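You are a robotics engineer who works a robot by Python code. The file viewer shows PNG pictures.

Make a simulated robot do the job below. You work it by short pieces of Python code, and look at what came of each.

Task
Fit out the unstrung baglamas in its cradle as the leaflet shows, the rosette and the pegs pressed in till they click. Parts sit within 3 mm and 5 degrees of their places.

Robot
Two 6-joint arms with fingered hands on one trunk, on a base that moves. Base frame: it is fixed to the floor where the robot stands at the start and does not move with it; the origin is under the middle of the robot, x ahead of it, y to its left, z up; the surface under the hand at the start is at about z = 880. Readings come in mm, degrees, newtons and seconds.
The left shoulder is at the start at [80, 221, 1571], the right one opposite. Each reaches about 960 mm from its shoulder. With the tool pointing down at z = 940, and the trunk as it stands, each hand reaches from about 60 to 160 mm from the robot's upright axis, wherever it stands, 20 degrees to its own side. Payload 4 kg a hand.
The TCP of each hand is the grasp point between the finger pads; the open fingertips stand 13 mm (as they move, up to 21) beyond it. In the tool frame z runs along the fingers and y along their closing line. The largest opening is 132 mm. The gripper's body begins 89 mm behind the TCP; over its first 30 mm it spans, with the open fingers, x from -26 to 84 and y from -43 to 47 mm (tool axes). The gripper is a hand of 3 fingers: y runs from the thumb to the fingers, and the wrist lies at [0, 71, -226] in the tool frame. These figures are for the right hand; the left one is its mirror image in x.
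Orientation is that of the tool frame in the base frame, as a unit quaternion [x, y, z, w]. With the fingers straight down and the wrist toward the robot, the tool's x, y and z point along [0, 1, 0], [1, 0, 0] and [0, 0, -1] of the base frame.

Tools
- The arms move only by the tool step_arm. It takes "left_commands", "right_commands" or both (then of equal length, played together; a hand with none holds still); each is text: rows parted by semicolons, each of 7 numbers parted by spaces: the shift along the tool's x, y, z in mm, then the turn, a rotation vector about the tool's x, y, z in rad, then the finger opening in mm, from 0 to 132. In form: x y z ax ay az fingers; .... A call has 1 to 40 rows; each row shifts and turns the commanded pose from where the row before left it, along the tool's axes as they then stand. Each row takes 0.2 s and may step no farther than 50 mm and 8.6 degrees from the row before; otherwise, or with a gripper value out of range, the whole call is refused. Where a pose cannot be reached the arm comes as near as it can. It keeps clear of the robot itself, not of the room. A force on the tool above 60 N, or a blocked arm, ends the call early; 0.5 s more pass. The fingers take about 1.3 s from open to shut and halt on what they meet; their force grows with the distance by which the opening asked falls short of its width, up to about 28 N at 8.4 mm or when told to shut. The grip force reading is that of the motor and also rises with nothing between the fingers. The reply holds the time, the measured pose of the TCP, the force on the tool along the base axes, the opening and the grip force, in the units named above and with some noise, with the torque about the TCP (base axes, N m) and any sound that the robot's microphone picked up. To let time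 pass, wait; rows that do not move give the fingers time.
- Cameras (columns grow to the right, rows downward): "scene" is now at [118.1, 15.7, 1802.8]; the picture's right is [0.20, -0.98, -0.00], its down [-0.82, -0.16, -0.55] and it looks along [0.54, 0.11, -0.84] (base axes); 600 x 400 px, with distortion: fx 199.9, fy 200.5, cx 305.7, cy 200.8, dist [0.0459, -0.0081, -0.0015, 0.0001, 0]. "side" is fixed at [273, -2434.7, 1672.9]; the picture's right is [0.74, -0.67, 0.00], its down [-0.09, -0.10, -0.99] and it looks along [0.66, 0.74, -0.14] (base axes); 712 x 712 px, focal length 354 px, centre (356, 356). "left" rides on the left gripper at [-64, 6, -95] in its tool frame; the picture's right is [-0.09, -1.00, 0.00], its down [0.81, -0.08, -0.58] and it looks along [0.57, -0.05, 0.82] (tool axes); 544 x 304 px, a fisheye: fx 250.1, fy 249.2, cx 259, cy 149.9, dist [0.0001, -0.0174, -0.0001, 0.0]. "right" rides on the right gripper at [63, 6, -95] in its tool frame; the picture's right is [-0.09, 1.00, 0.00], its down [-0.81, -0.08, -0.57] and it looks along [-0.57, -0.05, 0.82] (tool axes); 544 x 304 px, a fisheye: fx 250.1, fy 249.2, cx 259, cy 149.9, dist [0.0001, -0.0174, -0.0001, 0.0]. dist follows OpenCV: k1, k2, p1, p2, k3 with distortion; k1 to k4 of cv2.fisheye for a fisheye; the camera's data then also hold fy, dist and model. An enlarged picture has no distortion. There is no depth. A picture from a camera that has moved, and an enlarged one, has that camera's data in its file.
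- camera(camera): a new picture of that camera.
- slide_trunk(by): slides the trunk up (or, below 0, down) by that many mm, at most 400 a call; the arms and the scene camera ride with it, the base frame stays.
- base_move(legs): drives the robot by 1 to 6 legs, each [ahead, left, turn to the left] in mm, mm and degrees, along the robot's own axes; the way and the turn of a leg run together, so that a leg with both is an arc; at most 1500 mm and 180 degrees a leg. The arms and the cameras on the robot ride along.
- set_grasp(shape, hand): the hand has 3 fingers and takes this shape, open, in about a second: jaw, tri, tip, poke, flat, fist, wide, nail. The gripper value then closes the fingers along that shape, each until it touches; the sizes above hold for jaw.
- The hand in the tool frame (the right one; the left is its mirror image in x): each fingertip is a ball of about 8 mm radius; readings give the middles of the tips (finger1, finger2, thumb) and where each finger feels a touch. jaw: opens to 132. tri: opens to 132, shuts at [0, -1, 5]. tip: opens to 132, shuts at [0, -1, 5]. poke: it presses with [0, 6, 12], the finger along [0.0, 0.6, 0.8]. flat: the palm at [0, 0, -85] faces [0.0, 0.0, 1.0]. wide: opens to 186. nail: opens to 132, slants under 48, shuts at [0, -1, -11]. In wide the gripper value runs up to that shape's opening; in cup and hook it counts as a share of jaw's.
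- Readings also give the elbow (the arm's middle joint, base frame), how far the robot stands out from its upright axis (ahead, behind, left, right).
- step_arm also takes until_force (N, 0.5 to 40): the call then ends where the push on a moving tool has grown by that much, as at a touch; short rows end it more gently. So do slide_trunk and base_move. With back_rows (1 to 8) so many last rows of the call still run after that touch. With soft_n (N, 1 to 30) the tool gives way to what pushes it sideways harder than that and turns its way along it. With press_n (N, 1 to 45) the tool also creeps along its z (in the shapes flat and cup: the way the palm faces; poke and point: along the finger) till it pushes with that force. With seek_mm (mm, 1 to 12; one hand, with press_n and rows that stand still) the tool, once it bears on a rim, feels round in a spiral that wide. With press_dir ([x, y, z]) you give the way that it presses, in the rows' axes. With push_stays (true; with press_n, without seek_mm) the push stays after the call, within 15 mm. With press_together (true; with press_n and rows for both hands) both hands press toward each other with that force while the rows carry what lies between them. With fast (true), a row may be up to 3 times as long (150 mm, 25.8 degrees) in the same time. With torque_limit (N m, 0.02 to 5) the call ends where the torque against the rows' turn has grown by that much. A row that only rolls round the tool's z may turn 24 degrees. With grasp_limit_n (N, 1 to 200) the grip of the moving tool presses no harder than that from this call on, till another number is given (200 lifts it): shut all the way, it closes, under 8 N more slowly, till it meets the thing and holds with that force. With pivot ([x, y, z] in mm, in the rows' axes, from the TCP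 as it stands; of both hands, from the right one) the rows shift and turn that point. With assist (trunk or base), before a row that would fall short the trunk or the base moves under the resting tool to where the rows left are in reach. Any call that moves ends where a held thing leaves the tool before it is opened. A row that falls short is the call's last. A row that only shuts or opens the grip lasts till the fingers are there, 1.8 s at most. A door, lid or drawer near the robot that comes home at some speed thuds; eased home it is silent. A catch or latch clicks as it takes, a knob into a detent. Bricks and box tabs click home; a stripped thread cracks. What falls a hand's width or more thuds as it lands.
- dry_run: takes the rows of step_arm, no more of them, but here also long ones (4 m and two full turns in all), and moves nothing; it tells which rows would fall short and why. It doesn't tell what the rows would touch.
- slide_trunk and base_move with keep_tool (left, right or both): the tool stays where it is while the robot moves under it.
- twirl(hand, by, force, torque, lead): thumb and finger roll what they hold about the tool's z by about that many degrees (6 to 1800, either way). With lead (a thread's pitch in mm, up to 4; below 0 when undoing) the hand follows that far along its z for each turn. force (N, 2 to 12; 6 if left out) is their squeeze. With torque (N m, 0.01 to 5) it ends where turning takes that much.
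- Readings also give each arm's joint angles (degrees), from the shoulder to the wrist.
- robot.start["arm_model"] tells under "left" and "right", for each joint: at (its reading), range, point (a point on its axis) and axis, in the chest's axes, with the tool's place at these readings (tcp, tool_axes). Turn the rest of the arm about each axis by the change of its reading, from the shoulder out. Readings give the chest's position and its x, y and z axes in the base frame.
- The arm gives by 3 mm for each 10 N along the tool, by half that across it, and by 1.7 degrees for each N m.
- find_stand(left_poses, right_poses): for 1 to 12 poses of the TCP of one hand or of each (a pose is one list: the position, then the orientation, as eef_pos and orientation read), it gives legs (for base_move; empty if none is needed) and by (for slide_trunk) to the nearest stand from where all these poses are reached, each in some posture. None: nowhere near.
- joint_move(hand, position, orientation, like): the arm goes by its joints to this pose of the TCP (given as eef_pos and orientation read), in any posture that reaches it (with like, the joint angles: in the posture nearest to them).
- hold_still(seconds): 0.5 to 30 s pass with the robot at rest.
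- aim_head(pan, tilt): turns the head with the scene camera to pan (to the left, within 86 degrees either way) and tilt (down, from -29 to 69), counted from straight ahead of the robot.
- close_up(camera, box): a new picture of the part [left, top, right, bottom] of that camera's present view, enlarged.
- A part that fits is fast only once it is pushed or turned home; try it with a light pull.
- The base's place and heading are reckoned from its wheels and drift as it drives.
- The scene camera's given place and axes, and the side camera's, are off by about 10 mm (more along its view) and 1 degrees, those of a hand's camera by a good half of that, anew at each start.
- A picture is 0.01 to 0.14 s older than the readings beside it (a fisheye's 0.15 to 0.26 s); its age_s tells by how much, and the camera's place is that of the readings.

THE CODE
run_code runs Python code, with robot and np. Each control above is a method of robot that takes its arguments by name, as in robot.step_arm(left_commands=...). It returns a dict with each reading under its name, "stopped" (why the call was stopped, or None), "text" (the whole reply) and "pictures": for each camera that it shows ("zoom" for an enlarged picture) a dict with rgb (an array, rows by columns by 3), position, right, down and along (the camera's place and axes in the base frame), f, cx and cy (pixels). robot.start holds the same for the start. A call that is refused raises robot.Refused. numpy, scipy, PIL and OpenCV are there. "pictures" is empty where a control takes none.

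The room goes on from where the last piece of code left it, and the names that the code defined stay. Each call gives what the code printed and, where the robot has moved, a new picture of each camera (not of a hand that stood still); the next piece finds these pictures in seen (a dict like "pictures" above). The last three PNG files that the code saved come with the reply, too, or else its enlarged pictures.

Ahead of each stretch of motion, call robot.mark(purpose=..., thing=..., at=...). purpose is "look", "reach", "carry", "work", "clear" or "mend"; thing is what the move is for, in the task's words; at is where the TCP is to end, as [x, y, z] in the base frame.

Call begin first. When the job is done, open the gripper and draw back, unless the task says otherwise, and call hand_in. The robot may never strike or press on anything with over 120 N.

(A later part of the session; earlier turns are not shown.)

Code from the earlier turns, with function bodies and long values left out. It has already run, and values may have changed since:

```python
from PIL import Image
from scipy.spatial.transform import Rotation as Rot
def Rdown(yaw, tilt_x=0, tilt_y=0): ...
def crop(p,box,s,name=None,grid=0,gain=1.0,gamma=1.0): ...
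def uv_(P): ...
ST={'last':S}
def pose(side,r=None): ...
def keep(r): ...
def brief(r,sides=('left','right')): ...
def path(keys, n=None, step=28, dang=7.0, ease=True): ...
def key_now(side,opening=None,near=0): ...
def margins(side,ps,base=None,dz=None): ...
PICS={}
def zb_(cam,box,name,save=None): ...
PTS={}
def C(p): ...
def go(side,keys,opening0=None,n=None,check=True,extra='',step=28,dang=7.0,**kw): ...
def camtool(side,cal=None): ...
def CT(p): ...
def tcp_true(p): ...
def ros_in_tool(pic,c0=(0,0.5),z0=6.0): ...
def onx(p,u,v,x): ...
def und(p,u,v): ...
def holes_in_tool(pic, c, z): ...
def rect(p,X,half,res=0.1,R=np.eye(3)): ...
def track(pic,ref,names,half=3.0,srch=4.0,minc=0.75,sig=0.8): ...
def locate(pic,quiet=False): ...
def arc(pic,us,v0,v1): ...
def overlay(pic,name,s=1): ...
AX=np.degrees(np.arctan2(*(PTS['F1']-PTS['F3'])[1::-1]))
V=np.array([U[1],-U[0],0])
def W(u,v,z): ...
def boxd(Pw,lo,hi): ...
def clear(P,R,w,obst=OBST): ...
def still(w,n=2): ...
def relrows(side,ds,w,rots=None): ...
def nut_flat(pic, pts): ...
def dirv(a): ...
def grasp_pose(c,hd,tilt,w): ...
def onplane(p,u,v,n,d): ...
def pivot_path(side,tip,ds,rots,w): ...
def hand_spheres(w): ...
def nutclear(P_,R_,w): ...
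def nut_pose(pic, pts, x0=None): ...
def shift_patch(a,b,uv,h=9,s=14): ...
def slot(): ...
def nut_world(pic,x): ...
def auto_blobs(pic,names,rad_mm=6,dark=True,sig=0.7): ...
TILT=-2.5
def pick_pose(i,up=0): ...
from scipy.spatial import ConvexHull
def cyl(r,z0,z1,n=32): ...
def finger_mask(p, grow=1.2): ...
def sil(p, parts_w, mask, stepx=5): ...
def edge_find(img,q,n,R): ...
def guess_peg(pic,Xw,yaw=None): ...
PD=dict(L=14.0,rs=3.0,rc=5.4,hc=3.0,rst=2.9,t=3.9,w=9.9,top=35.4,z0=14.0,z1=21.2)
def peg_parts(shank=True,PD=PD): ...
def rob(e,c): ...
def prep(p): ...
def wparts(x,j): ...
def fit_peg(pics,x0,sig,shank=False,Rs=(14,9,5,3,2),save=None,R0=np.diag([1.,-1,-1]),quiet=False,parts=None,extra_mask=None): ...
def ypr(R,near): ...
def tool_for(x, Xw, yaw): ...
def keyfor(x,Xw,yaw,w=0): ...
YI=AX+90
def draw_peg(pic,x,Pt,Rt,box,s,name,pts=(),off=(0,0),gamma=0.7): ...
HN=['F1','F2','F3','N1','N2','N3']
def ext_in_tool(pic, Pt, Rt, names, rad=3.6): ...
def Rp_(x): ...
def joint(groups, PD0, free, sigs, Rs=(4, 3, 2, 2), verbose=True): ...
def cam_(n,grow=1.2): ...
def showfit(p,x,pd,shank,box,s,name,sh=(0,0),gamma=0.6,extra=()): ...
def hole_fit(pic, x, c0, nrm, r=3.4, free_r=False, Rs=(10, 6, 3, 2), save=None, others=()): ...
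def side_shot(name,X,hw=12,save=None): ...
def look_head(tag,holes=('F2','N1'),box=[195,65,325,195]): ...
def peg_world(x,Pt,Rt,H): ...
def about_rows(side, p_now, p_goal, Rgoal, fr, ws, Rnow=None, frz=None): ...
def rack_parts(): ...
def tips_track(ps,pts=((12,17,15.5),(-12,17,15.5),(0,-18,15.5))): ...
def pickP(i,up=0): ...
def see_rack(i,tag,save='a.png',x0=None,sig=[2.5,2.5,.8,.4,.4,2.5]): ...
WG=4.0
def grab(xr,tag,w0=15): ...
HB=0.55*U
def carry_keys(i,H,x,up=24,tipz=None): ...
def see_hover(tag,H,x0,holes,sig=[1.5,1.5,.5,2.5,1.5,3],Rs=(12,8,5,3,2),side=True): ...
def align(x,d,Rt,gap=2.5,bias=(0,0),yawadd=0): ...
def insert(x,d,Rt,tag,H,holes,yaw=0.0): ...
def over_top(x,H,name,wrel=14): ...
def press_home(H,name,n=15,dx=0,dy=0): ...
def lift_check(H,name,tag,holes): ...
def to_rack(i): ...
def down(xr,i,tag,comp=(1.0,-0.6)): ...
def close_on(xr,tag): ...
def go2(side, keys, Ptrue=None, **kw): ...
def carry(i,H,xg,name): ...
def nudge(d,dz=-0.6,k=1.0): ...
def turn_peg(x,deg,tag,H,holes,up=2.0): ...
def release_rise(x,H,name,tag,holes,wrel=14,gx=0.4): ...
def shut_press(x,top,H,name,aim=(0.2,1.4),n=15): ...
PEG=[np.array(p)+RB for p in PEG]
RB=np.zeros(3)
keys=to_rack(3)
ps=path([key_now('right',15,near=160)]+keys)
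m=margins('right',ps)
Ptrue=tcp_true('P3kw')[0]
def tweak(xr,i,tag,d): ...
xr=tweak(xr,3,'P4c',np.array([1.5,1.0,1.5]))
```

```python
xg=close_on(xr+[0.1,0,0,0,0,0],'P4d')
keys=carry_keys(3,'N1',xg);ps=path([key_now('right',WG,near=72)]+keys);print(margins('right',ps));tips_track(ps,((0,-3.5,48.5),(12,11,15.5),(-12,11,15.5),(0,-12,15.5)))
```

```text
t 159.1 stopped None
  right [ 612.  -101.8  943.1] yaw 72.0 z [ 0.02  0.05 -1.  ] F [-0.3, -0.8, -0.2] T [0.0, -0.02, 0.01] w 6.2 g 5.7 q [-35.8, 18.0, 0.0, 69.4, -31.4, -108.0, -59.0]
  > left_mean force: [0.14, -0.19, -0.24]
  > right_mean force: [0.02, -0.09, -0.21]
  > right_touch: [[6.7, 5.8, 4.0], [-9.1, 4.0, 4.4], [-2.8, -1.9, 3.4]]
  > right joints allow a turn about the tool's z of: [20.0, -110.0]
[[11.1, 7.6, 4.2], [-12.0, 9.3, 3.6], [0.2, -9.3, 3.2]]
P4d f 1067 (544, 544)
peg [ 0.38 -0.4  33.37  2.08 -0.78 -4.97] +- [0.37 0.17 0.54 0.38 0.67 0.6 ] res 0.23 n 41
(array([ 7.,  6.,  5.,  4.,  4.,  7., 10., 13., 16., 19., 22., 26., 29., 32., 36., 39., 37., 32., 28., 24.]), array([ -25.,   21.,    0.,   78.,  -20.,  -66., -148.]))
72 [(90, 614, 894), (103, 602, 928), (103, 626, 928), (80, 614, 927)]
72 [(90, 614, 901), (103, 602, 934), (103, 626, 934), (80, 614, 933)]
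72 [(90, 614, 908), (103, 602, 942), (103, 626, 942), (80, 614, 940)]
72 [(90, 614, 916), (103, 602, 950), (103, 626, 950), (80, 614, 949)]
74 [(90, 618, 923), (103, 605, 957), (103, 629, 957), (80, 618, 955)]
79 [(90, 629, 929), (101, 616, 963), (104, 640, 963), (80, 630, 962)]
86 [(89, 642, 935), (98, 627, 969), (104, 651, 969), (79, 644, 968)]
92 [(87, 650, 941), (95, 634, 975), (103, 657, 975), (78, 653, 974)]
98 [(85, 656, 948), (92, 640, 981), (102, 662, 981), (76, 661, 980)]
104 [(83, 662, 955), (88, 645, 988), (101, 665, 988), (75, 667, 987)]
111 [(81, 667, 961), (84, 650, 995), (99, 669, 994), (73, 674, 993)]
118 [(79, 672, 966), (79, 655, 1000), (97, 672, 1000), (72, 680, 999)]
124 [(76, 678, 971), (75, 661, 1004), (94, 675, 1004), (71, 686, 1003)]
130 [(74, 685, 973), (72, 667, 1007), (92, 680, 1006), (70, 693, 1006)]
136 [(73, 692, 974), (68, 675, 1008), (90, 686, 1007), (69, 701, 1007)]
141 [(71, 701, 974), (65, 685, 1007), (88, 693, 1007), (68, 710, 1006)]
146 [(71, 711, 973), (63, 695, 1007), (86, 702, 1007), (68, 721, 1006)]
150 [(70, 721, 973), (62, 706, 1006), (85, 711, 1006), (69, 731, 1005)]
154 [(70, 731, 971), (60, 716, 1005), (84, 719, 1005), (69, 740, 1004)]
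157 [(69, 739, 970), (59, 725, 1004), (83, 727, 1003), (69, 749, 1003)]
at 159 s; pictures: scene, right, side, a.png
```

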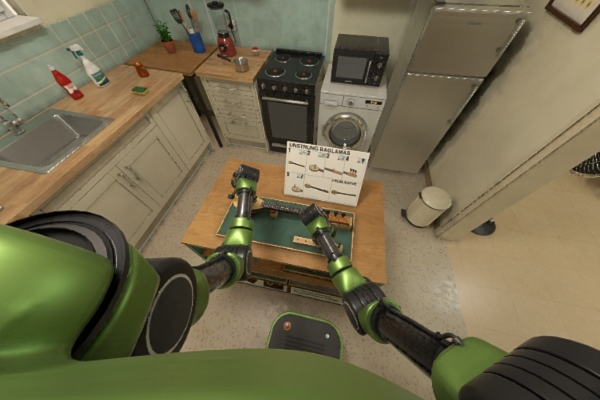

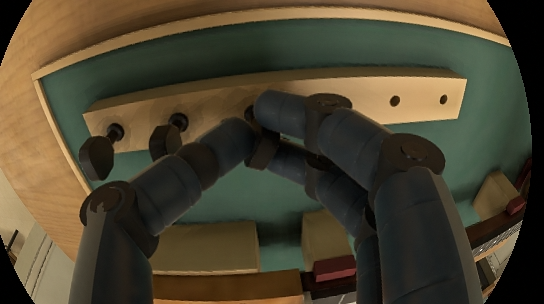

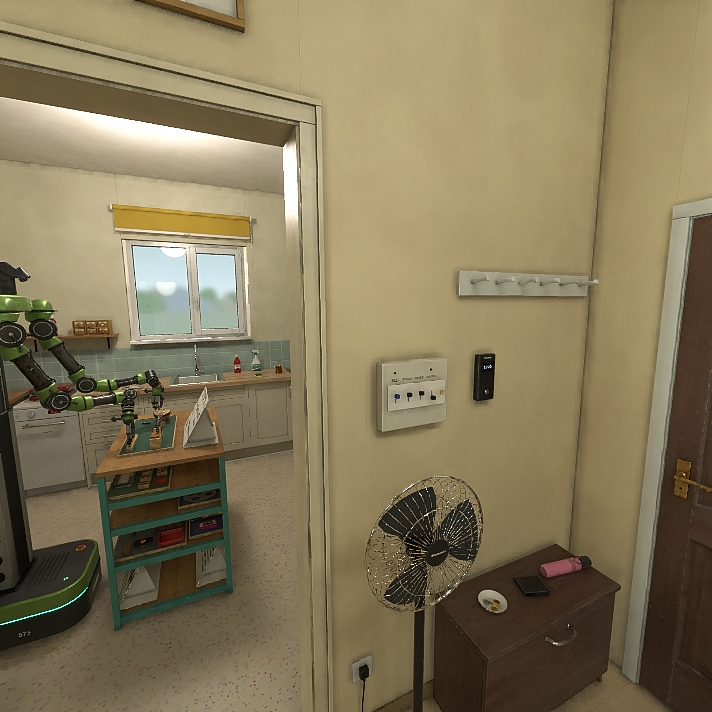

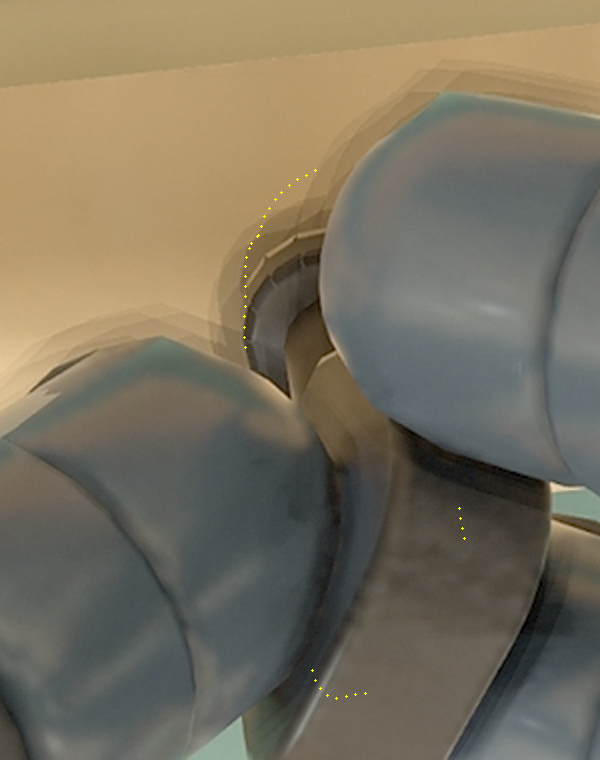

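```python
zb_('right',[200,70,320,190],'P4e','b.png')
for x0 in ([-2.5,-1,34,2.5,0,28],[-3.5,-1,34,2.5,0,35]):
    x=fit_peg(['P4e'],x0,[2,2,1,2,2,8],Rs=(20,14,9,5,3,2),parts=rack_parts())
    showfit(CT('P4e'),x,PD,False,[140,90,420,480],2,'a%d.png'%x0[5])
```

```text
P4e f 1073 (544, 544)
peg [-2.89 -1.51 32.8   3.64  4.08 27.79] +- [0.39 0.14 0.86 0.79 0.9  2.26] res 0.22 n 39
peg [-4.24 -1.95 33.36  6.51  2.58 28.56] +- [0.42 0.14 0.87 0.59 0.85 1.75] res 0.23 n 37
at 159 s; pictures: b.png, a28.png, a35.png
```

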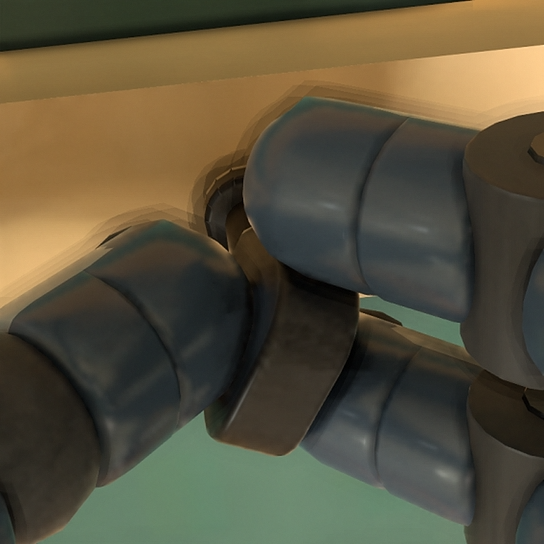

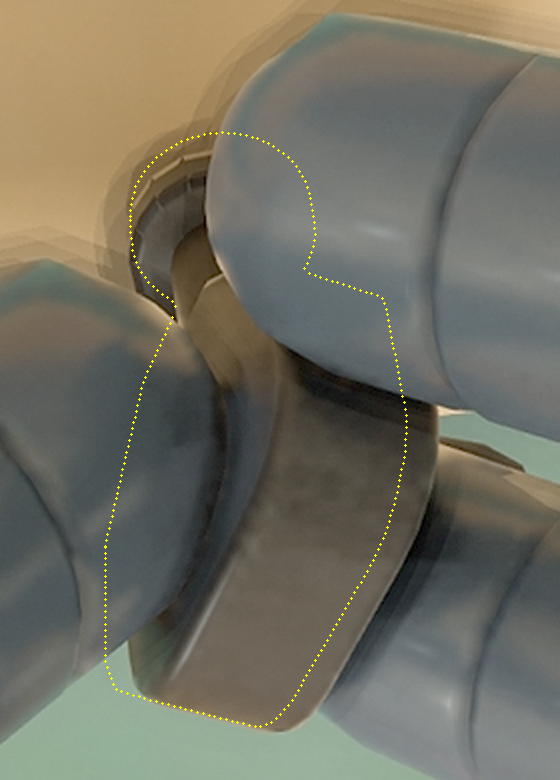

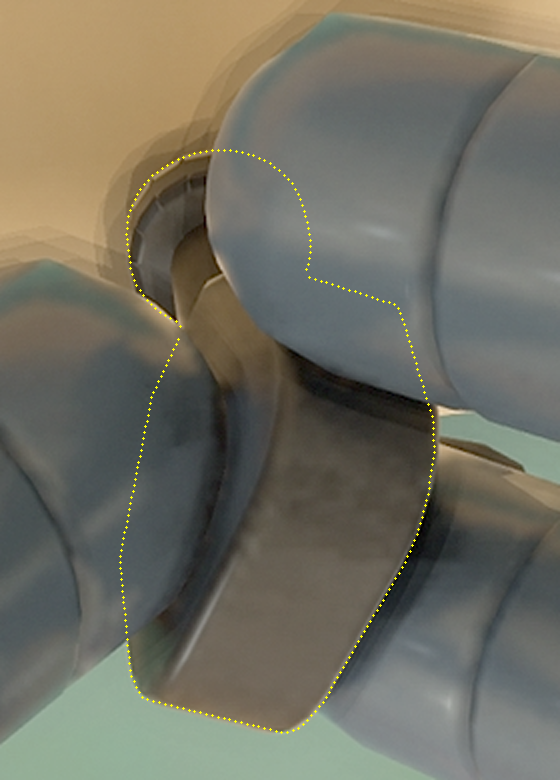

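```python
def still(w,n=3): return '; '+'; '.join(['0 0 0 0 0 0 %.1f'%w]*max(n,3))
robot.mark(purpose='mend',thing='peg 4',at=list(map(float,pickP(3))))
txt=about_rows('right',[-4.2,-1.7,33.2],[0.5,-1.7,32.6],Rdown(60.5,TILT,0),[0,0.4,0.8,1],[17]*4)
print(margins('right',[(pickP(3),Rdown(60.5,TILT,0),0)]))
r=keep(robot.step_arm(right_commands=txt+still(17)));brief(r,('right',));ST['open_right']=17
zb_('right',[200,65,320,185],'P4f')
xr=fit_peg(['P4f'],[0.5,-1.7,32.6,2.6,0,16],[2,2,.8,1,1,8],Rs=(20,14,9,5,3,2),parts=rack_parts(),save='a.png')
```

```text
(array([3.]), array([ -35.,   21.,    0.,   65.,  -27., -112.,  -49.]))
t 161.3 stopped None
  right [ 616.2 -102.9  942. ] yaw 60.6 z [ 0.02  0.03 -1.  ] F [-0.6, 0.2, 0.6] T [0.02, 0.04, 0.02] w 18.3 g 0.1 q [-34.9, 20.7, 0.0, 65.1, -27.7, -112.2, -48.6]
  > left_mean force: [0.05, 0.1, 0.29]
  > right_mean force: [-0.23, -0.04, -0.1]
  > right joints allow a turn about the tool's z of: [10.0, -120.0]
P4f f 1067 (544, 544)
peg [ 0.97 -1.94 32.49  2.14  0.76 13.82] +- [0.14 0.06 0.36 0.11 0.35 0.22] res 0.18 n 144
at 161 s; pictures: scene, right, side, a.png
```

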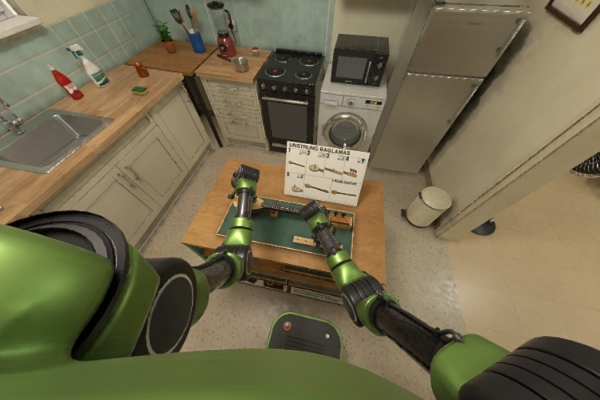

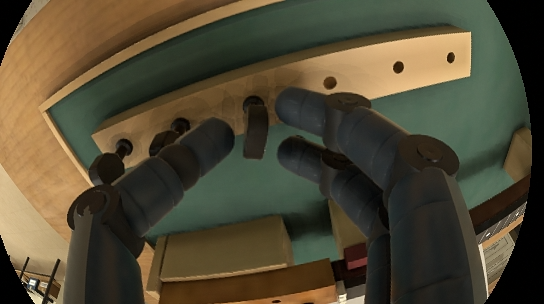

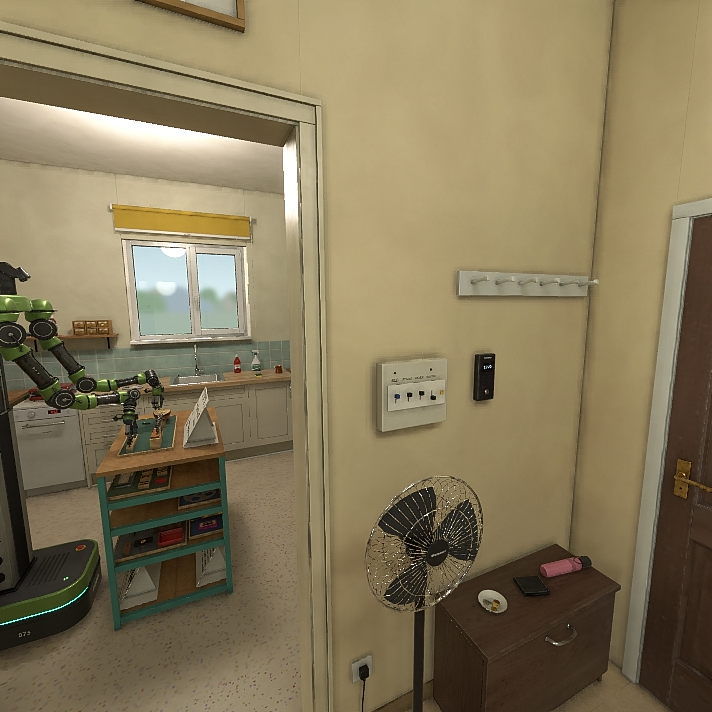

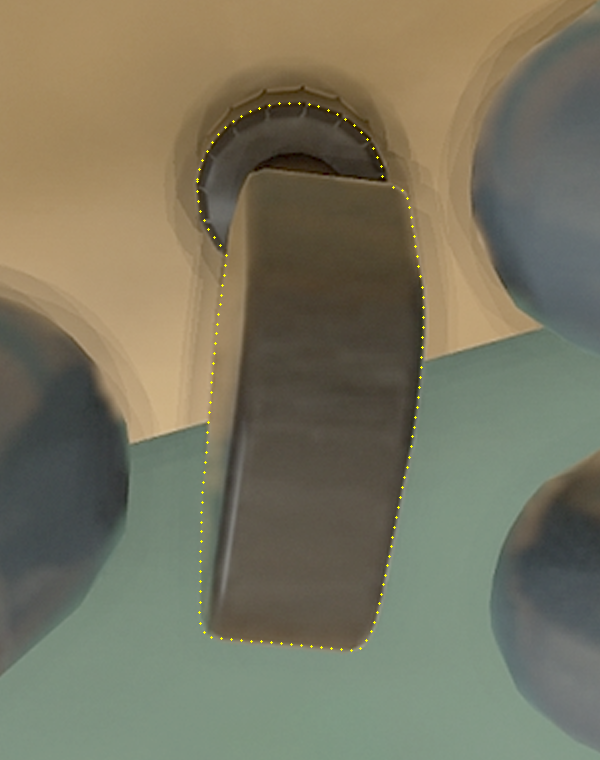

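```python
r=keep(robot.step_arm(right_commands='0 0 0 0 0 0 12; 0 0 0 0 0 0 %g'%WG+still(WG),grasp_limit_n=8));brief(r,('right',));print(r['right_fingertips']);ST['open_right']=WG
zb_('right',[200,65,320,185],'P4g')
for z0 in (8,0):
    xg=fit_peg(['P4g'],[0.9,-1.9,32.3,2.6,0.5,z0],[1,1.5,.6,1.5,1,8],Rs=(20,14,9,5,3,2),parts=rack_parts())
    showfit(CT('P4g'),xg,PD,False,[140,90,420,480],2,'a%d.png'%z0)
```

```text
t 164.3 stopped None
  right [ 616.3 -102.9  942. ] yaw 60.6 z [ 0.02  0.03 -1.  ] F [-0.6, -0.3, 0.3] T [0.01, -0.02, -0.03] w 8.0 g 8.0 q [-34.9, 20.7, 0.0, 65.1, -27.7, -112.2, -48.6]
  > left_mean force: [-0.1, 0.02, 0.09]
  > right_mean force: [-0.03, 0.11, 0.09]
  > right_touch: [[11.4, 4.0, 4.4], [-7.2, 6.0, 3.7], [0.8, -2.6, 3.4]]
  > right joints allow a turn about the tool's z of: [10.0, -120.0]
[[12.0, 10.3, 3.9], [-12.1, 10.1, 3.9], [0.5, -9.5, 3.1]]
P4g f 1067 (544, 544)
peg [ 1.88 -2.46 32.2   4.11  2.05 -6.52] +- [0.18 0.09 0.45 0.22 0.43 0.33] res 0.3 n 63
peg [ 1.87 -2.46 32.21  4.11  2.05 -6.52] +- [0.18 0.08 0.45 0.22 0.43 0.33] res 0.29 n 63
at 164 s; pictures: scene, right, side, a8.png, a0.png
```

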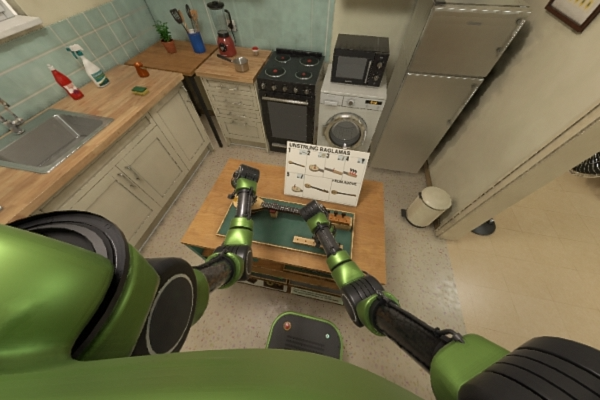

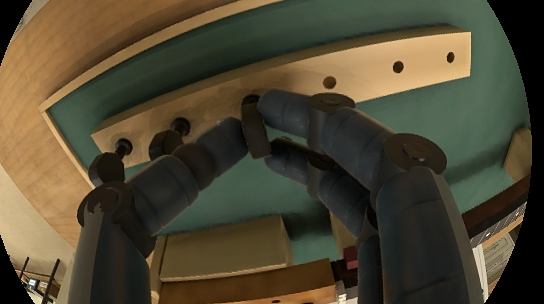

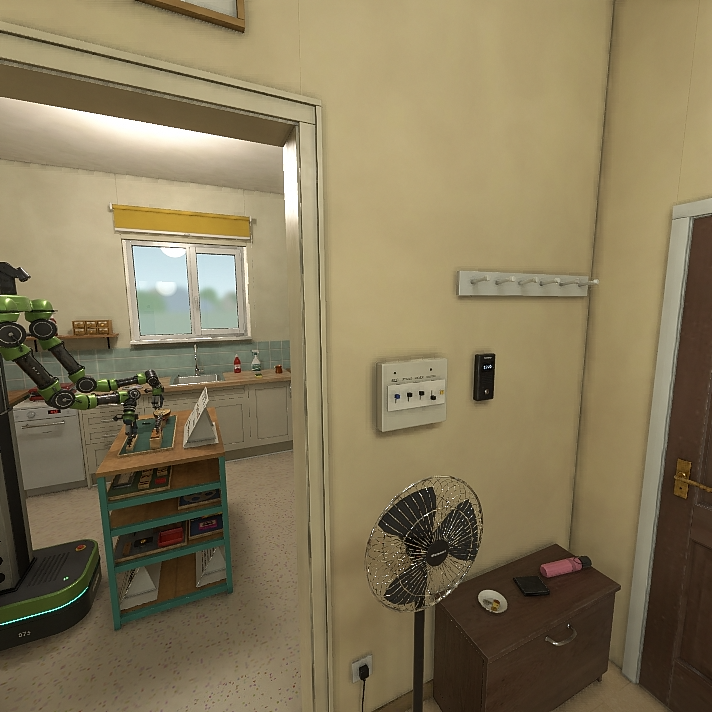

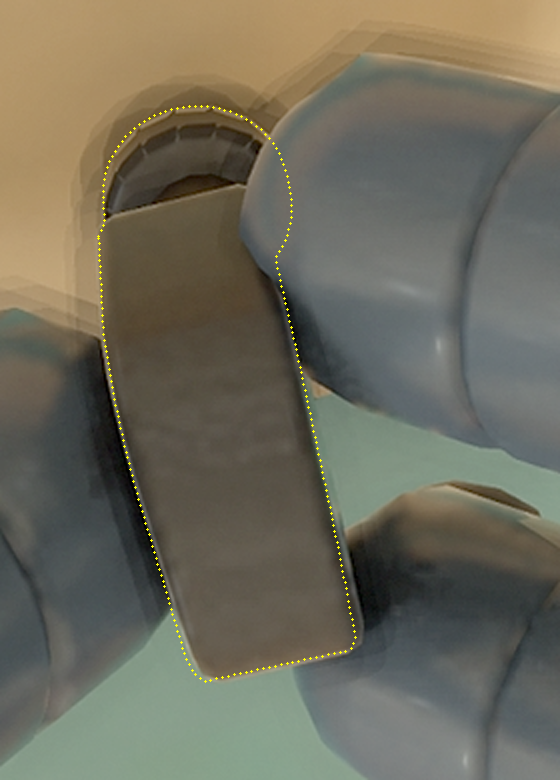

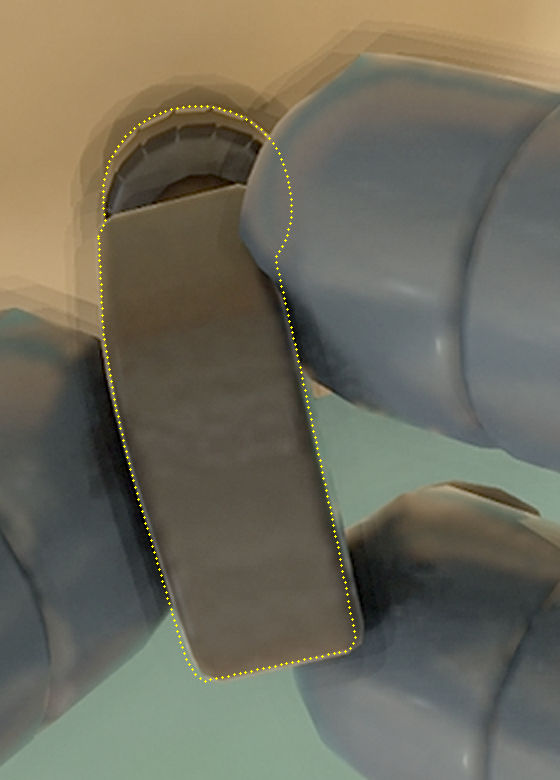

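```python
from scipy.spatial import cKDTree
def peg_cloud(H):
    v=peg_parts(False)[0];h=ConvexHull(v);pts=[]
    for s_ in h.simplices:
        w=np.random.RandomState(0).dirichlet([1,1,1],120);pts.append(w@v[s_])
    return PTS[H]+HB+np.vstack(pts+[v])@(Rdown(YI)@np.diag([1.,-1,-1])).T
CL={H:cKDTree(peg_cloud(H)) for H in HN}
def room(x,H,up,w,others):
    P,R=tool_for(x,PTS[H]+HB+[0,0,up],YI);S_=hand_spheres(w);Pw=P+S_[:,:3]@R.T
    return {o:[float((CL[o].query(Pw[S_[:,4]==i])[0]-S_[S_[:,4]==i,3]).min().round(1)) for i in range(3)] for o in others}
xg=np.array([1.5,-2.4,31.8,4.1,1.2,-7.0])
for up,w in ((6.3,3),(7,3),(7,11),(7,14)): print(up,w,room(xg,'N1',up,w,['F1','F2']))
def carry_keys(i,H,x,up=23):
    P0,R0=pose('right');k=key_now('right',WG,near=72);u0,v0=uv_(P0)[:2];kend=keyfor(x,PTS[H]+HB+[0,0,up],YI,WG);u1,v1=uv_(kend[0])[:2]
    c=x[:3]+[0,-0.5,8];X=P0+R0@c;y1=max(k[1],66);y2=max(k[1],71)
    return [(X+[0,0,11]-Rdown(y1,k[2],k[3])@c,y1,k[2],k[3],WG),(X+[0,0,22]-Rdown(y2,k[2],k[3])@c,y2,k[2],k[3],WG),(W(u0+(u1-u0)*0.1,643,988),88,k[2],0,WG),(W(u0+(u1-u0)*0.8,v1-45,kend[0][2]+3),133,kend[2],kend[3],WG),kend]
keys=carry_keys(3,'N1',xg);ps=path([key_now('right',WG,near=72)]+keys);print(margins('right',ps));tips_track(ps,((1.5,-3.5,48.5),(12,11,15.5),(-12,11,15.5),(0,-12,15.5)))
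```

```text
6.3 3 {'F1': [25.3, 16.2, 3.2], 'F2': [19.1, 25.9, 2.3]}
7 3 {'F1': [25.4, 16.2, 3.4], 'F2': [19.1, 26.0, 2.5]}
7 11 {'F1': [28.5, 20.1, 2.3], 'F2': [23.1, 29.3, 1.0]}
7 14 {'F1': [29.7, 21.6, 2.2], 'F2': [24.6, 30.6, 0.5]}
(array([ 3.,  3.,  3.,  4.,  4.,  5.,  8., 11., 14., 17., 21., 25., 28., 32., 35., 39., 38., 34., 29., 25.]), array([ -24.,   21.,    0.,   77.,  -18.,  -67., -147.]))
61 [(90, 616, 893), (105, 609, 927), (101, 632, 927), (80, 616, 926)]
63 [(90, 616, 898), (105, 608, 931), (101, 632, 931), (80, 616, 931)]
66 [(90, 616, 903), (105, 607, 937), (102, 631, 937), (80, 617, 936)]
68 [(90, 616, 910), (104, 607, 943), (103, 631, 943), (80, 617, 942)]
72 [(90, 617, 917), (104, 606, 950), (103, 630, 950), (80, 618, 949)]
76 [(90, 622, 924), (102, 610, 958), (104, 634, 958), (80, 624, 957)]
82 [(89, 632, 932), (100, 619, 966), (104, 643, 966), (79, 635, 965)]
88 [(87, 642, 939), (97, 628, 973), (104, 651, 973), (79, 646, 972)]
94 [(86, 649, 945), (94, 635, 979), (103, 657, 979), (77, 654, 978)]
101 [(84, 656, 952), (90, 641, 985), (102, 662, 985), (76, 662, 984)]
107 [(82, 663, 958), (86, 647, 991), (100, 666, 991), (74, 670, 990)]
114 [(80, 669, 963), (82, 653, 997), (98, 671, 997), (73, 677, 995)]
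121 [(78, 676, 967), (78, 660, 1001), (96, 676, 1001), (72, 685, 999)]
127 [(76, 683, 969), (74, 667, 1003), (93, 681, 1004), (70, 693, 1002)]
133 [(74, 691, 970), (70, 675, 1004), (91, 687, 1005), (70, 701, 1003)]
139 [(72, 700, 970), (67, 685, 1004), (89, 695, 1004), (69, 711, 1003)]
144 [(71, 710, 970), (65, 695, 1004), (88, 703, 1004), (69, 721, 1002)]
148 [(71, 720, 969), (63, 705, 1003), (86, 711, 1004), (69, 730, 1002)]
152 [(70, 729, 969), (61, 715, 1002), (85, 719, 1003), (69, 740, 1001)]
155 [(70, 737, 967), (60, 723, 1001), (84, 726, 1002), (69, 747, 1000)]
at 164 s; pictures: none, as the robot has not moved
```

```python
keys=carry_keys(3,'N1',xg,up=24)
robot.mark(purpose='carry',thing='peg 4',at=list(map(float,PTS['N1']+[0,0,38])))
r=go('right',keys,opening0=WG,extra=still(WG))
x,d,Rt=see_hover('P4h','N1',xg,('N2',))
Image.fromarray(PICS['P4hw']['rgb']).save('c.png')
```

```text
t 168.8 stopped None
  right [ 723.7 -161.5 1016.9] yaw 154.8 z [-0.06  0.05 -1.  ] F [-0.3, 0.7, 0.6] T [0.0, 0.03, 0.0] w 7.0 g 5.3 q [-24.0, 21.1, 0.0, 77.6, -18.2, -67.4, -146.5]
  > left_mean force: [-0.4, -0.07, 0.07]
  > right_mean force: [-0.13, 0.25, -0.03]
  > right_touch: [[10.9, 4.3, 4.3], [-7.6, 6.4, 3.7], [1.5, -2.6, 3.3]]
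  > right joints allow a turn about the tool's z of: [120.0, -20.0]
  rows 19 min margin 3.0 err [ 1.12 -1.85 -0.1 ] tips [[12.0, 10.3, 3.9], [-12.4, 10.3, 5.1], [0.5, -9.5, 3.1]]
P4hz f 971 (544, 544)
P4hw f 455 (544, 544)
N2 [-2.6 -2.5]; 
dot1 [-1.6 -0.3]; dot2 [-1.2 -0.3]; 
shot [ 0.58  0.31  0.55 -0.    0.02 -0.01] max res 0.6 tcp [ 722.5  -159.89 1016.48] reading [723.7, -161.5, 1016.9]
peg [ 2.5  -2.27 31.43  4.29  1.56 -8.76] +- [0.17 0.05 0.34 0.11 0.23 0.31] res 0.17 n 66
hole [ 1.52 -4.34 55.21] r 3.47 n 37 moved [-0.2   0.35]
tip->hole u 1.42 v 0.47 z -7.64; yaw err 1.5 lean [0.29 0.24]
P4hs f 5661 (712, 712)
at 169 s; pictures: scene, right, side, a.png, b.png, c.png
```

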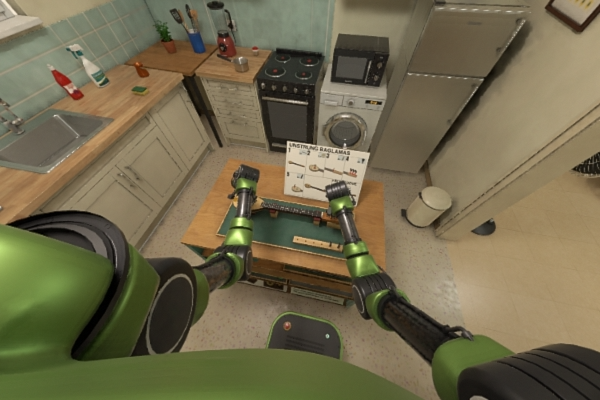

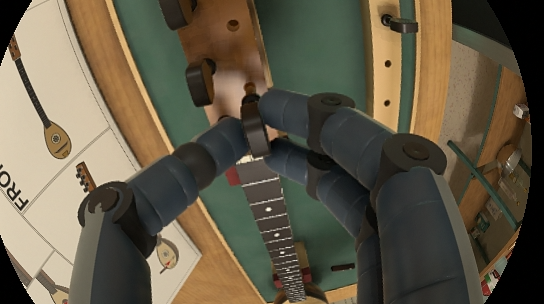

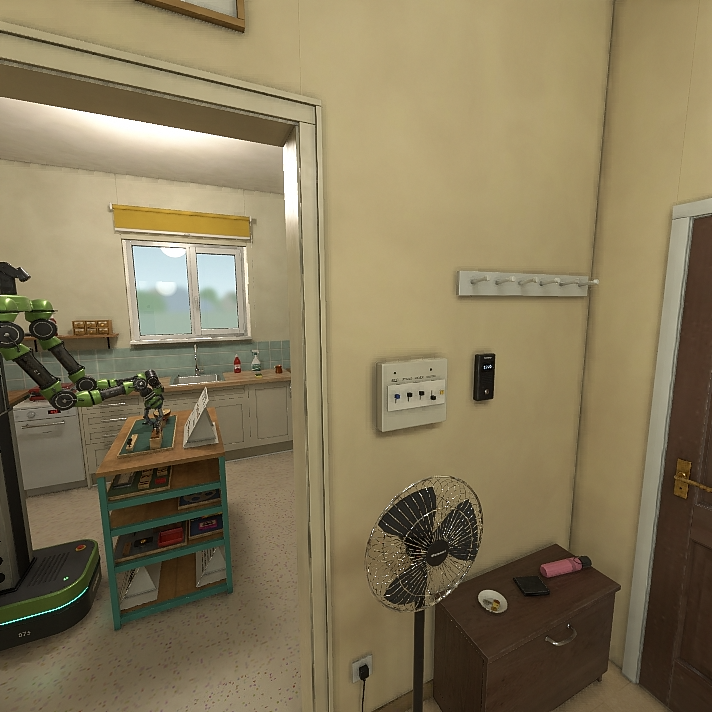

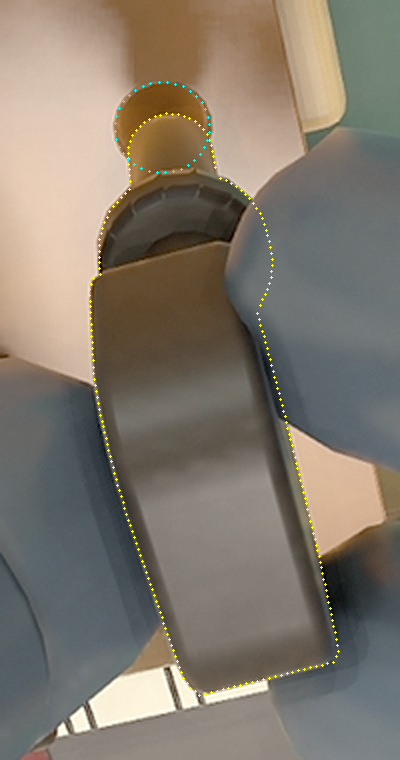

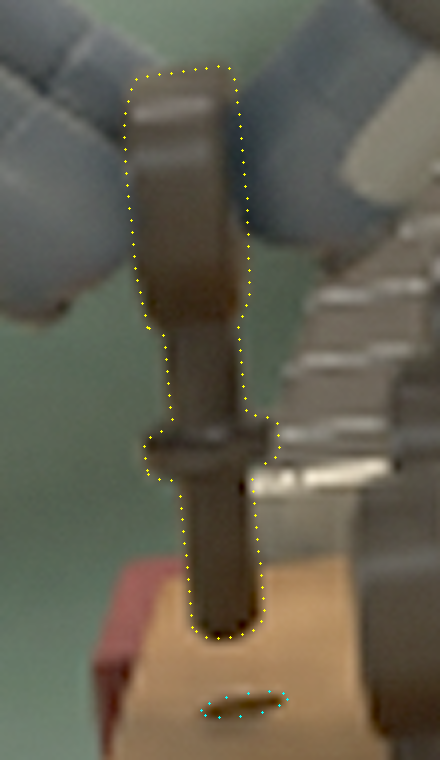

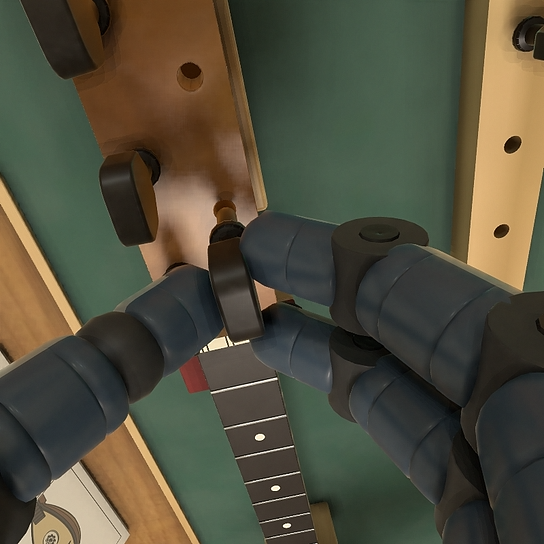

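```python
r=align(x,d,Rt,gap=2.3,bias=(0,-0.3),yawadd=-0.8)
x,d,Rt=see_hover('P4i','N1',x,('N2',),sig=[1,1,.2,1,1,1.5],Rs=(5,3,2))
```

```text
t 169.9 stopped None
  right [ 724.8 -158.7 1011.8] yaw 152.8 z [-0.06  0.06 -1.  ] F [0.6, -0.1, -0.7] T [-0.01, 0.02, -0.03] w 7.0 g 6.1 q [-24.2, 21.4, 0.0, 76.3, -19.0, -67.2, -143.8]
  > left_mean force: [0.0, 0.15, -0.05]
  > right_mean force: [-0.24, 0.13, -0.35]
  > right_touch: [[10.7, 3.9, 3.9], [-6.7, 5.9, 4.7], [1.1, -2.8, 3.5]]
  > right joints allow a turn about the tool's z of: [110.0, -20.0]
P4iz f 971 (544, 544)
P4iw f 455 (544, 544)
N2 [-1.9  0.4]; 
dot1 [-2.   1.1]; dot2 [-1.7  1. ]; 
shot [ 0.46 -0.23  0.24  0.02  0.06 -0.06] max res 0.6 tcp [ 723.51 -158.72 1010.76] reading [724.8, -158.7, 1011.8]
peg [ 2.53 -2.26 31.41  4.31  1.5  -8.84] +- [0.1  0.04 0.18 0.11 0.19 0.29] res 0.16 n 66
hole [ 3.15 -4.09 49.44] r 3.46 n 36 moved [-0.37  0.5 ]
tip->hole u -0.31 v 0.39 z -1.93; yaw err -0.4 lean [ 0.   -0.34]
P4is f 5661 (712, 712)
at 170 s; pictures: scene, right, side, a.png, b.png
```

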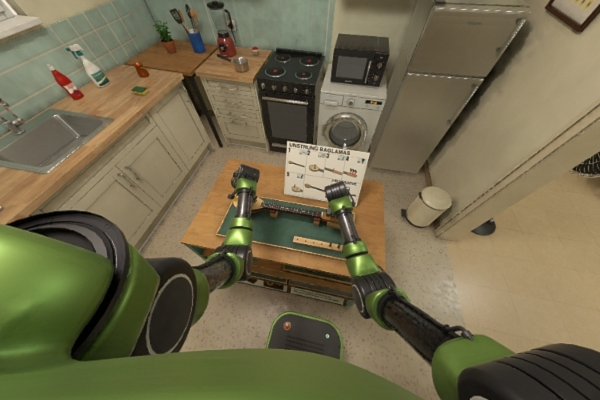

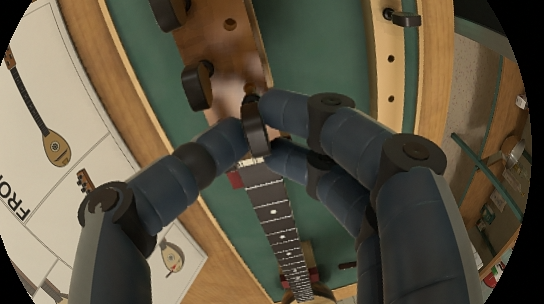

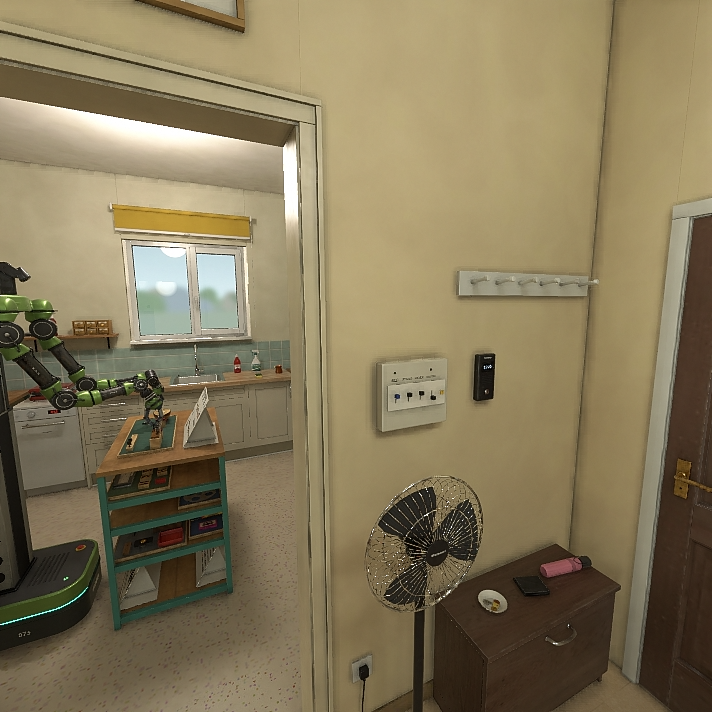

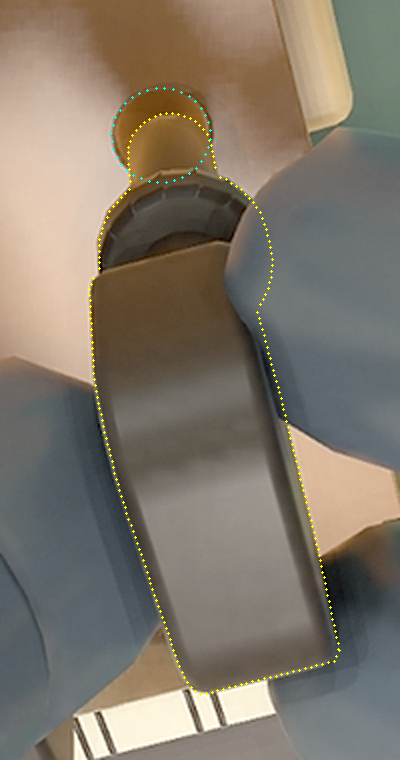

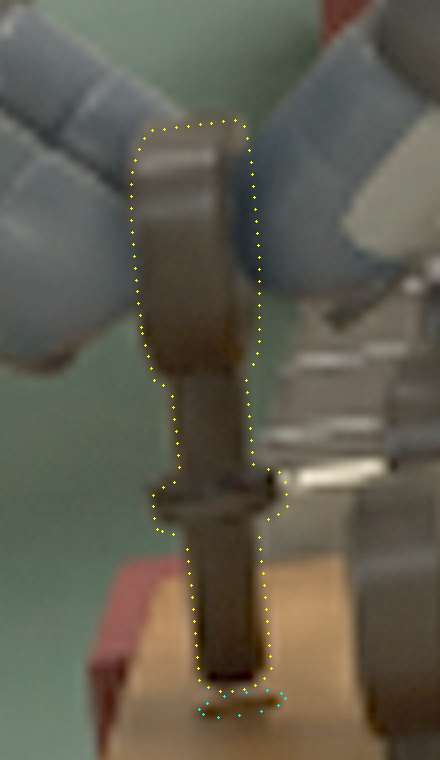

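```python
def insert(x,d,Rt,tag,H,holes,yaw=0.0,depth=10.0):
    h=d*[1,1,0];D=-d[2]+depth;a=np.radians(yaw);rest=D-5.4
    ds=[h+[0,0,-1.8],[0,0,-1.8],[0,0,-1.8]]+[[0,0,-rest*f] for f in (0.35,0.3,0.2,0.15)]
    r=keep(robot.step_arm(right_commands=relrows('right',ds,WG,rots=[[0,0,a]]+[[0,0,0]]*6)+still(WG),until_force=4));brief(r,('right',));print(r['right_fingertips'])
    Pt,Rt=look_head(tag,holes)
    x=fit_peg([tag+'z'],x,[.7,.7,.4,1,1,4],shank=False,Rs=(12,8,4,3,2),save='a.png');o,a=peg_world(x,Pt,Rt,H)
    side_shot(tag+'s',PTS[H]+[0,0,20],8);crop(PICS[tag+'s'],[290,270,470,460],3,'b.png',grid=10,gamma=0.7)
    return x,o,a
x,o,a=insert(x,0.3*V+[0,0,-2.6],Rt,'P4j','N1',('N2',),yaw=0,depth=10.0)
```

```text
t 172.1 stopped None
  right [ 726.2 -160.1  999. ] yaw 152.8 z [-0.06  0.06 -1.  ] F [-0.1, -0.1, 1.0] T [-0.03, -0.01, -0.01] w 5.5 g 7.5 q [-24.2, 21.7, 0.0, 73.8, -19.4, -65.3, -143.1]
  > left_mean force: [-0.36, -0.24, -0.1]
  > right_mean force: [0.49, 0.0, 2.23]
  > right_touch: [[9.1, 3.9, 3.4], [-4.6, 4.0, 3.6], [2.9, -1.9, 3.2]]
  > right joints allow a turn about the tool's z of: [100.0, -20.0]
[[12.0, 10.3, 3.9], [-12.6, 5.6, 3.3], [-0.7, -8.5, 3.6]]
P4jz f 981 (544, 544)
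P4jw f 455 (544, 544)
N2 [-5.9 -1.6]; 
dot1 [-4.1 -0.3]; dot2 [-3.4 -0.5]; 
shot [ 1.28  0.23  0.14 -0.01  0.06 -0.04] max res 1.4 tcp [ 724.14 -158.39  998.86] reading [726.2, -160.1, 999.0]
peg [  1.98  -2.11  31.34   1.66   1.2  -11.97] +- [0.18 0.09 0.39 0.3  0.36 0.5 ] res 0.48 n 50
collar - hole: u 2.01 v 0.55 z 6.32; yaw err 2.7, lean [-2.65 -0.85]
P4js f 5661 (712, 712)
at 172 s; pictures: scene, right, side, a.png, b.png
```

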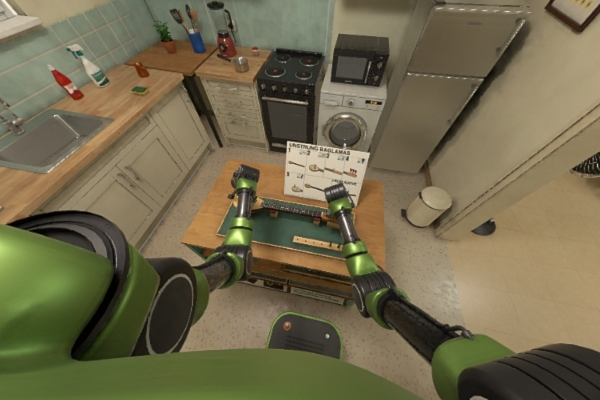

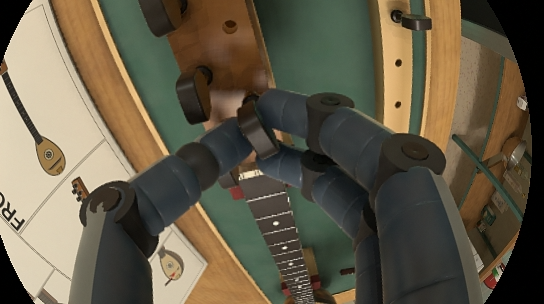

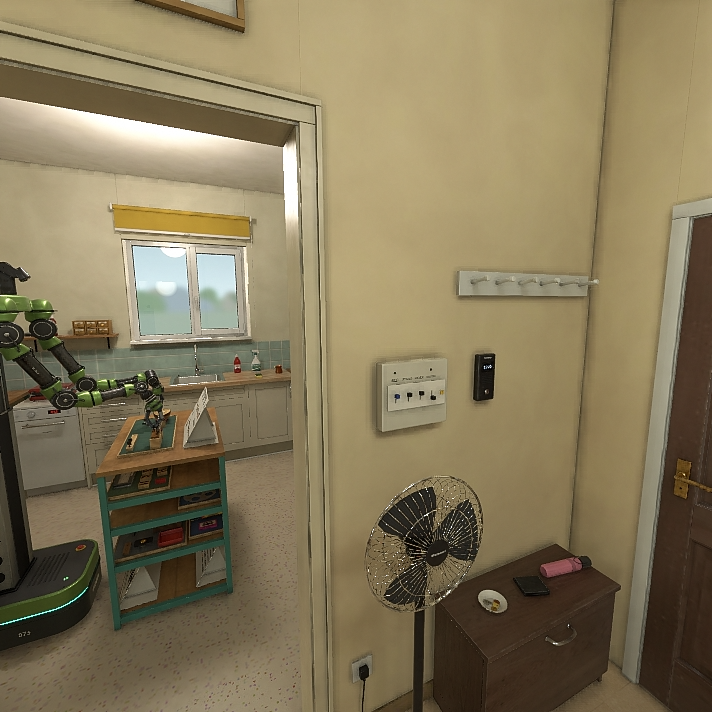

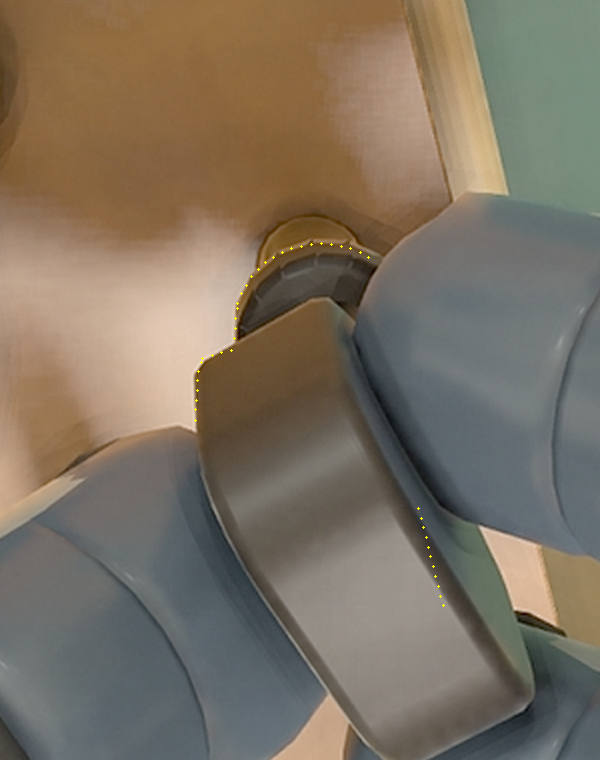

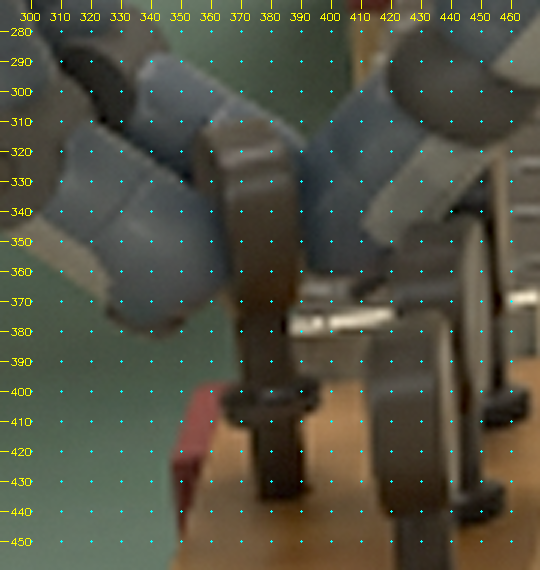

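```python
Pt,Rt=tcp_true('P4jw')
g=guess_peg('P4jw',PTS['N1']+HB+[0,0,9.6],YI+16);print(g)
x=fit_peg(['P4jz'],g,[1,1,.7,2,2,6],shank=False,Rs=(14,10,8,4,3,2));o,a=peg_world(x,Pt,Rt,'N1')
showfit(CT('P4jz'),x,PD,False,[140,110,420,500],2,'a.png')
for yw in (165,170,174):
    R=Rdown(yw,-2.5,0);xx=np.r_[-0.6,-1.7,31.5,Rot.from_matrix(R.T@Rdown(YI)).as_rotvec(degrees=True)]
    print(yw,[room(xx,'N1',9.0,w,['F1','F2']) for w in (3,15)],margins('right',[(tool_for(xx,PTS['N1']+[0,0,9],YI)[0],R,0)])[0])
```

```text
[  3.44  -1.54  28.07   4.19   2.27 -25.21]
peg [  3.26  -1.78  28.09   5.97  -0.96 -23.97] +- [0.27 0.1  0.66 0.25 0.27 0.45] res 0.23 n 42
collar - hole: u 0.68 v 0.26 z 9.57; yaw err 14.7, lean [ 2.36 -2.73]
165 [{'F1': [26.3, 18.6, 3.9], 'F2': [17.3, 25.8, 3.8]}, {'F1': [31.2, 24.6, 1.9], 'F2': [23.3, 30.6, 2.2]}] [15.]
170 [{'F1': [26.0, 19.5, 3.1], 'F2': [16.1, 26.0, 4.6]}, {'F1': [31.0, 25.5, 0.6], 'F2': [22.1, 30.6, 3.5]}] [9.]
174 [{'F1': [25.6, 20.2, 2.5], 'F2': [15.1, 26.0, 5.2]}, {'F1': [30.8, 26.2, -0.4], 'F2': [21.0, 30.5, 4.5]}] [4.]
at 172 s; pictures: a.png
```

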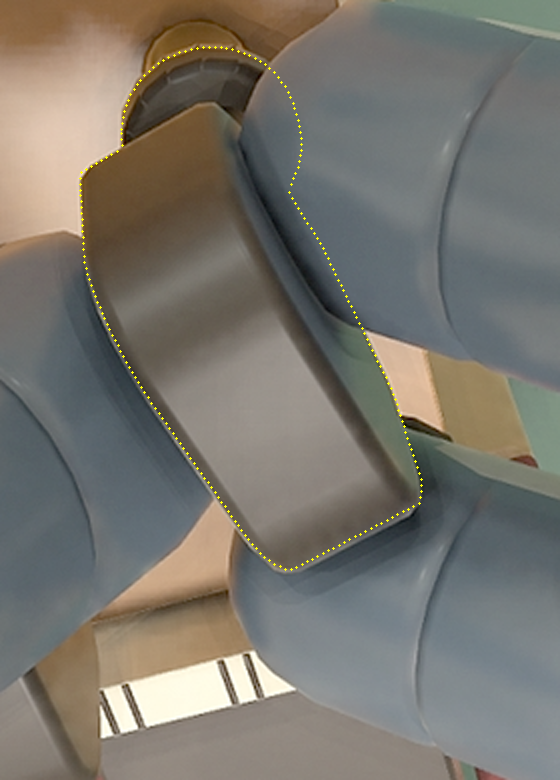

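```python
robot.mark(purpose='mend',thing='peg 4',at=list(map(float,PTS['N1']+[0,0,40])))
txt=about_rows('right',x[:3],[-0.6,-1.7,30.5],Rdown(166.5,-2.5,0),[0,0.3,0.7,1],[15]*4,frz=[0.2,0.7,1,1])
r=keep(robot.step_arm(right_commands=txt+still(15)));brief(r,('right',));print(r['right_fingertips']);ST['open_right']=15
Pt,Rt=look_head('P4k',('N2',))
side_shot('P4ks',PTS['N1']+[0,0,20],8);crop(PICS['P4ks'],[290,270,470,460],3,'b.png',grid=10,gamma=0.7)
g=guess_peg('P4kw',PTS['N1']+HB+[0,0,8.5],YI+14);print(g)
x=fit_peg(['P4kz'],g,[1,1,1.5,3,3,6],shank=False,Rs=(20,14,10,8,4,3,2),save='a.png');o,a=peg_world(x,Pt,Rt,'N1')
```

```text
t 174.3 stopped None
  right [ 722.2 -161.5 1003.1] yaw 166.4 z [-0.04  0.01 -1.  ] F [-0.1, 0.0, 0.3] T [-0.02, -0.03, 0.02] w 16.4 g 0.1 q [-23.5, 19.4, 0.0, 77.3, -12.9, -61.0, -158.8]
  > left_mean force: [-0.03, 0.16, -0.12]
  > right_mean force: [0.11, 0.04, 0.3]
  > right joints allow a turn about the tool's z of: [130.0, -10.0]
[[11.5, 15.0, 5.0], [-12.5, 15.7, 5.2], [-0.1, -16.2, 4.4]]
P4kz f 981 (544, 544)
P4kw f 455 (544, 544)
N2 [-2.6 -1.7]; 
dot1 [-1.5  0.9]; dot2 [-1.4  0.8]; 
shot [0.56 0.01 0.75 0.01 0.01 0.01] max res 0.8 tcp [ 721.63 -161.38 1001.5 ] reading [722.2, -161.5, 1003.1]
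P4ks f 5661 (712, 712)
[-0.99 -1.73 31.87  2.38  0.11 -9.68]
peg [ -0.9   -1.12  30.44   3.86  -2.96 -11.07] +- [0.19 0.05 0.44 0.11 0.37 0.24] res 0.15 n 130
collar - hole: u 0.42 v -0.53 z 9.95; yaw err 15.4, lean [ 1.77 -2.93]
at 174 s; pictures: scene, right, side, b.png, a.png
```

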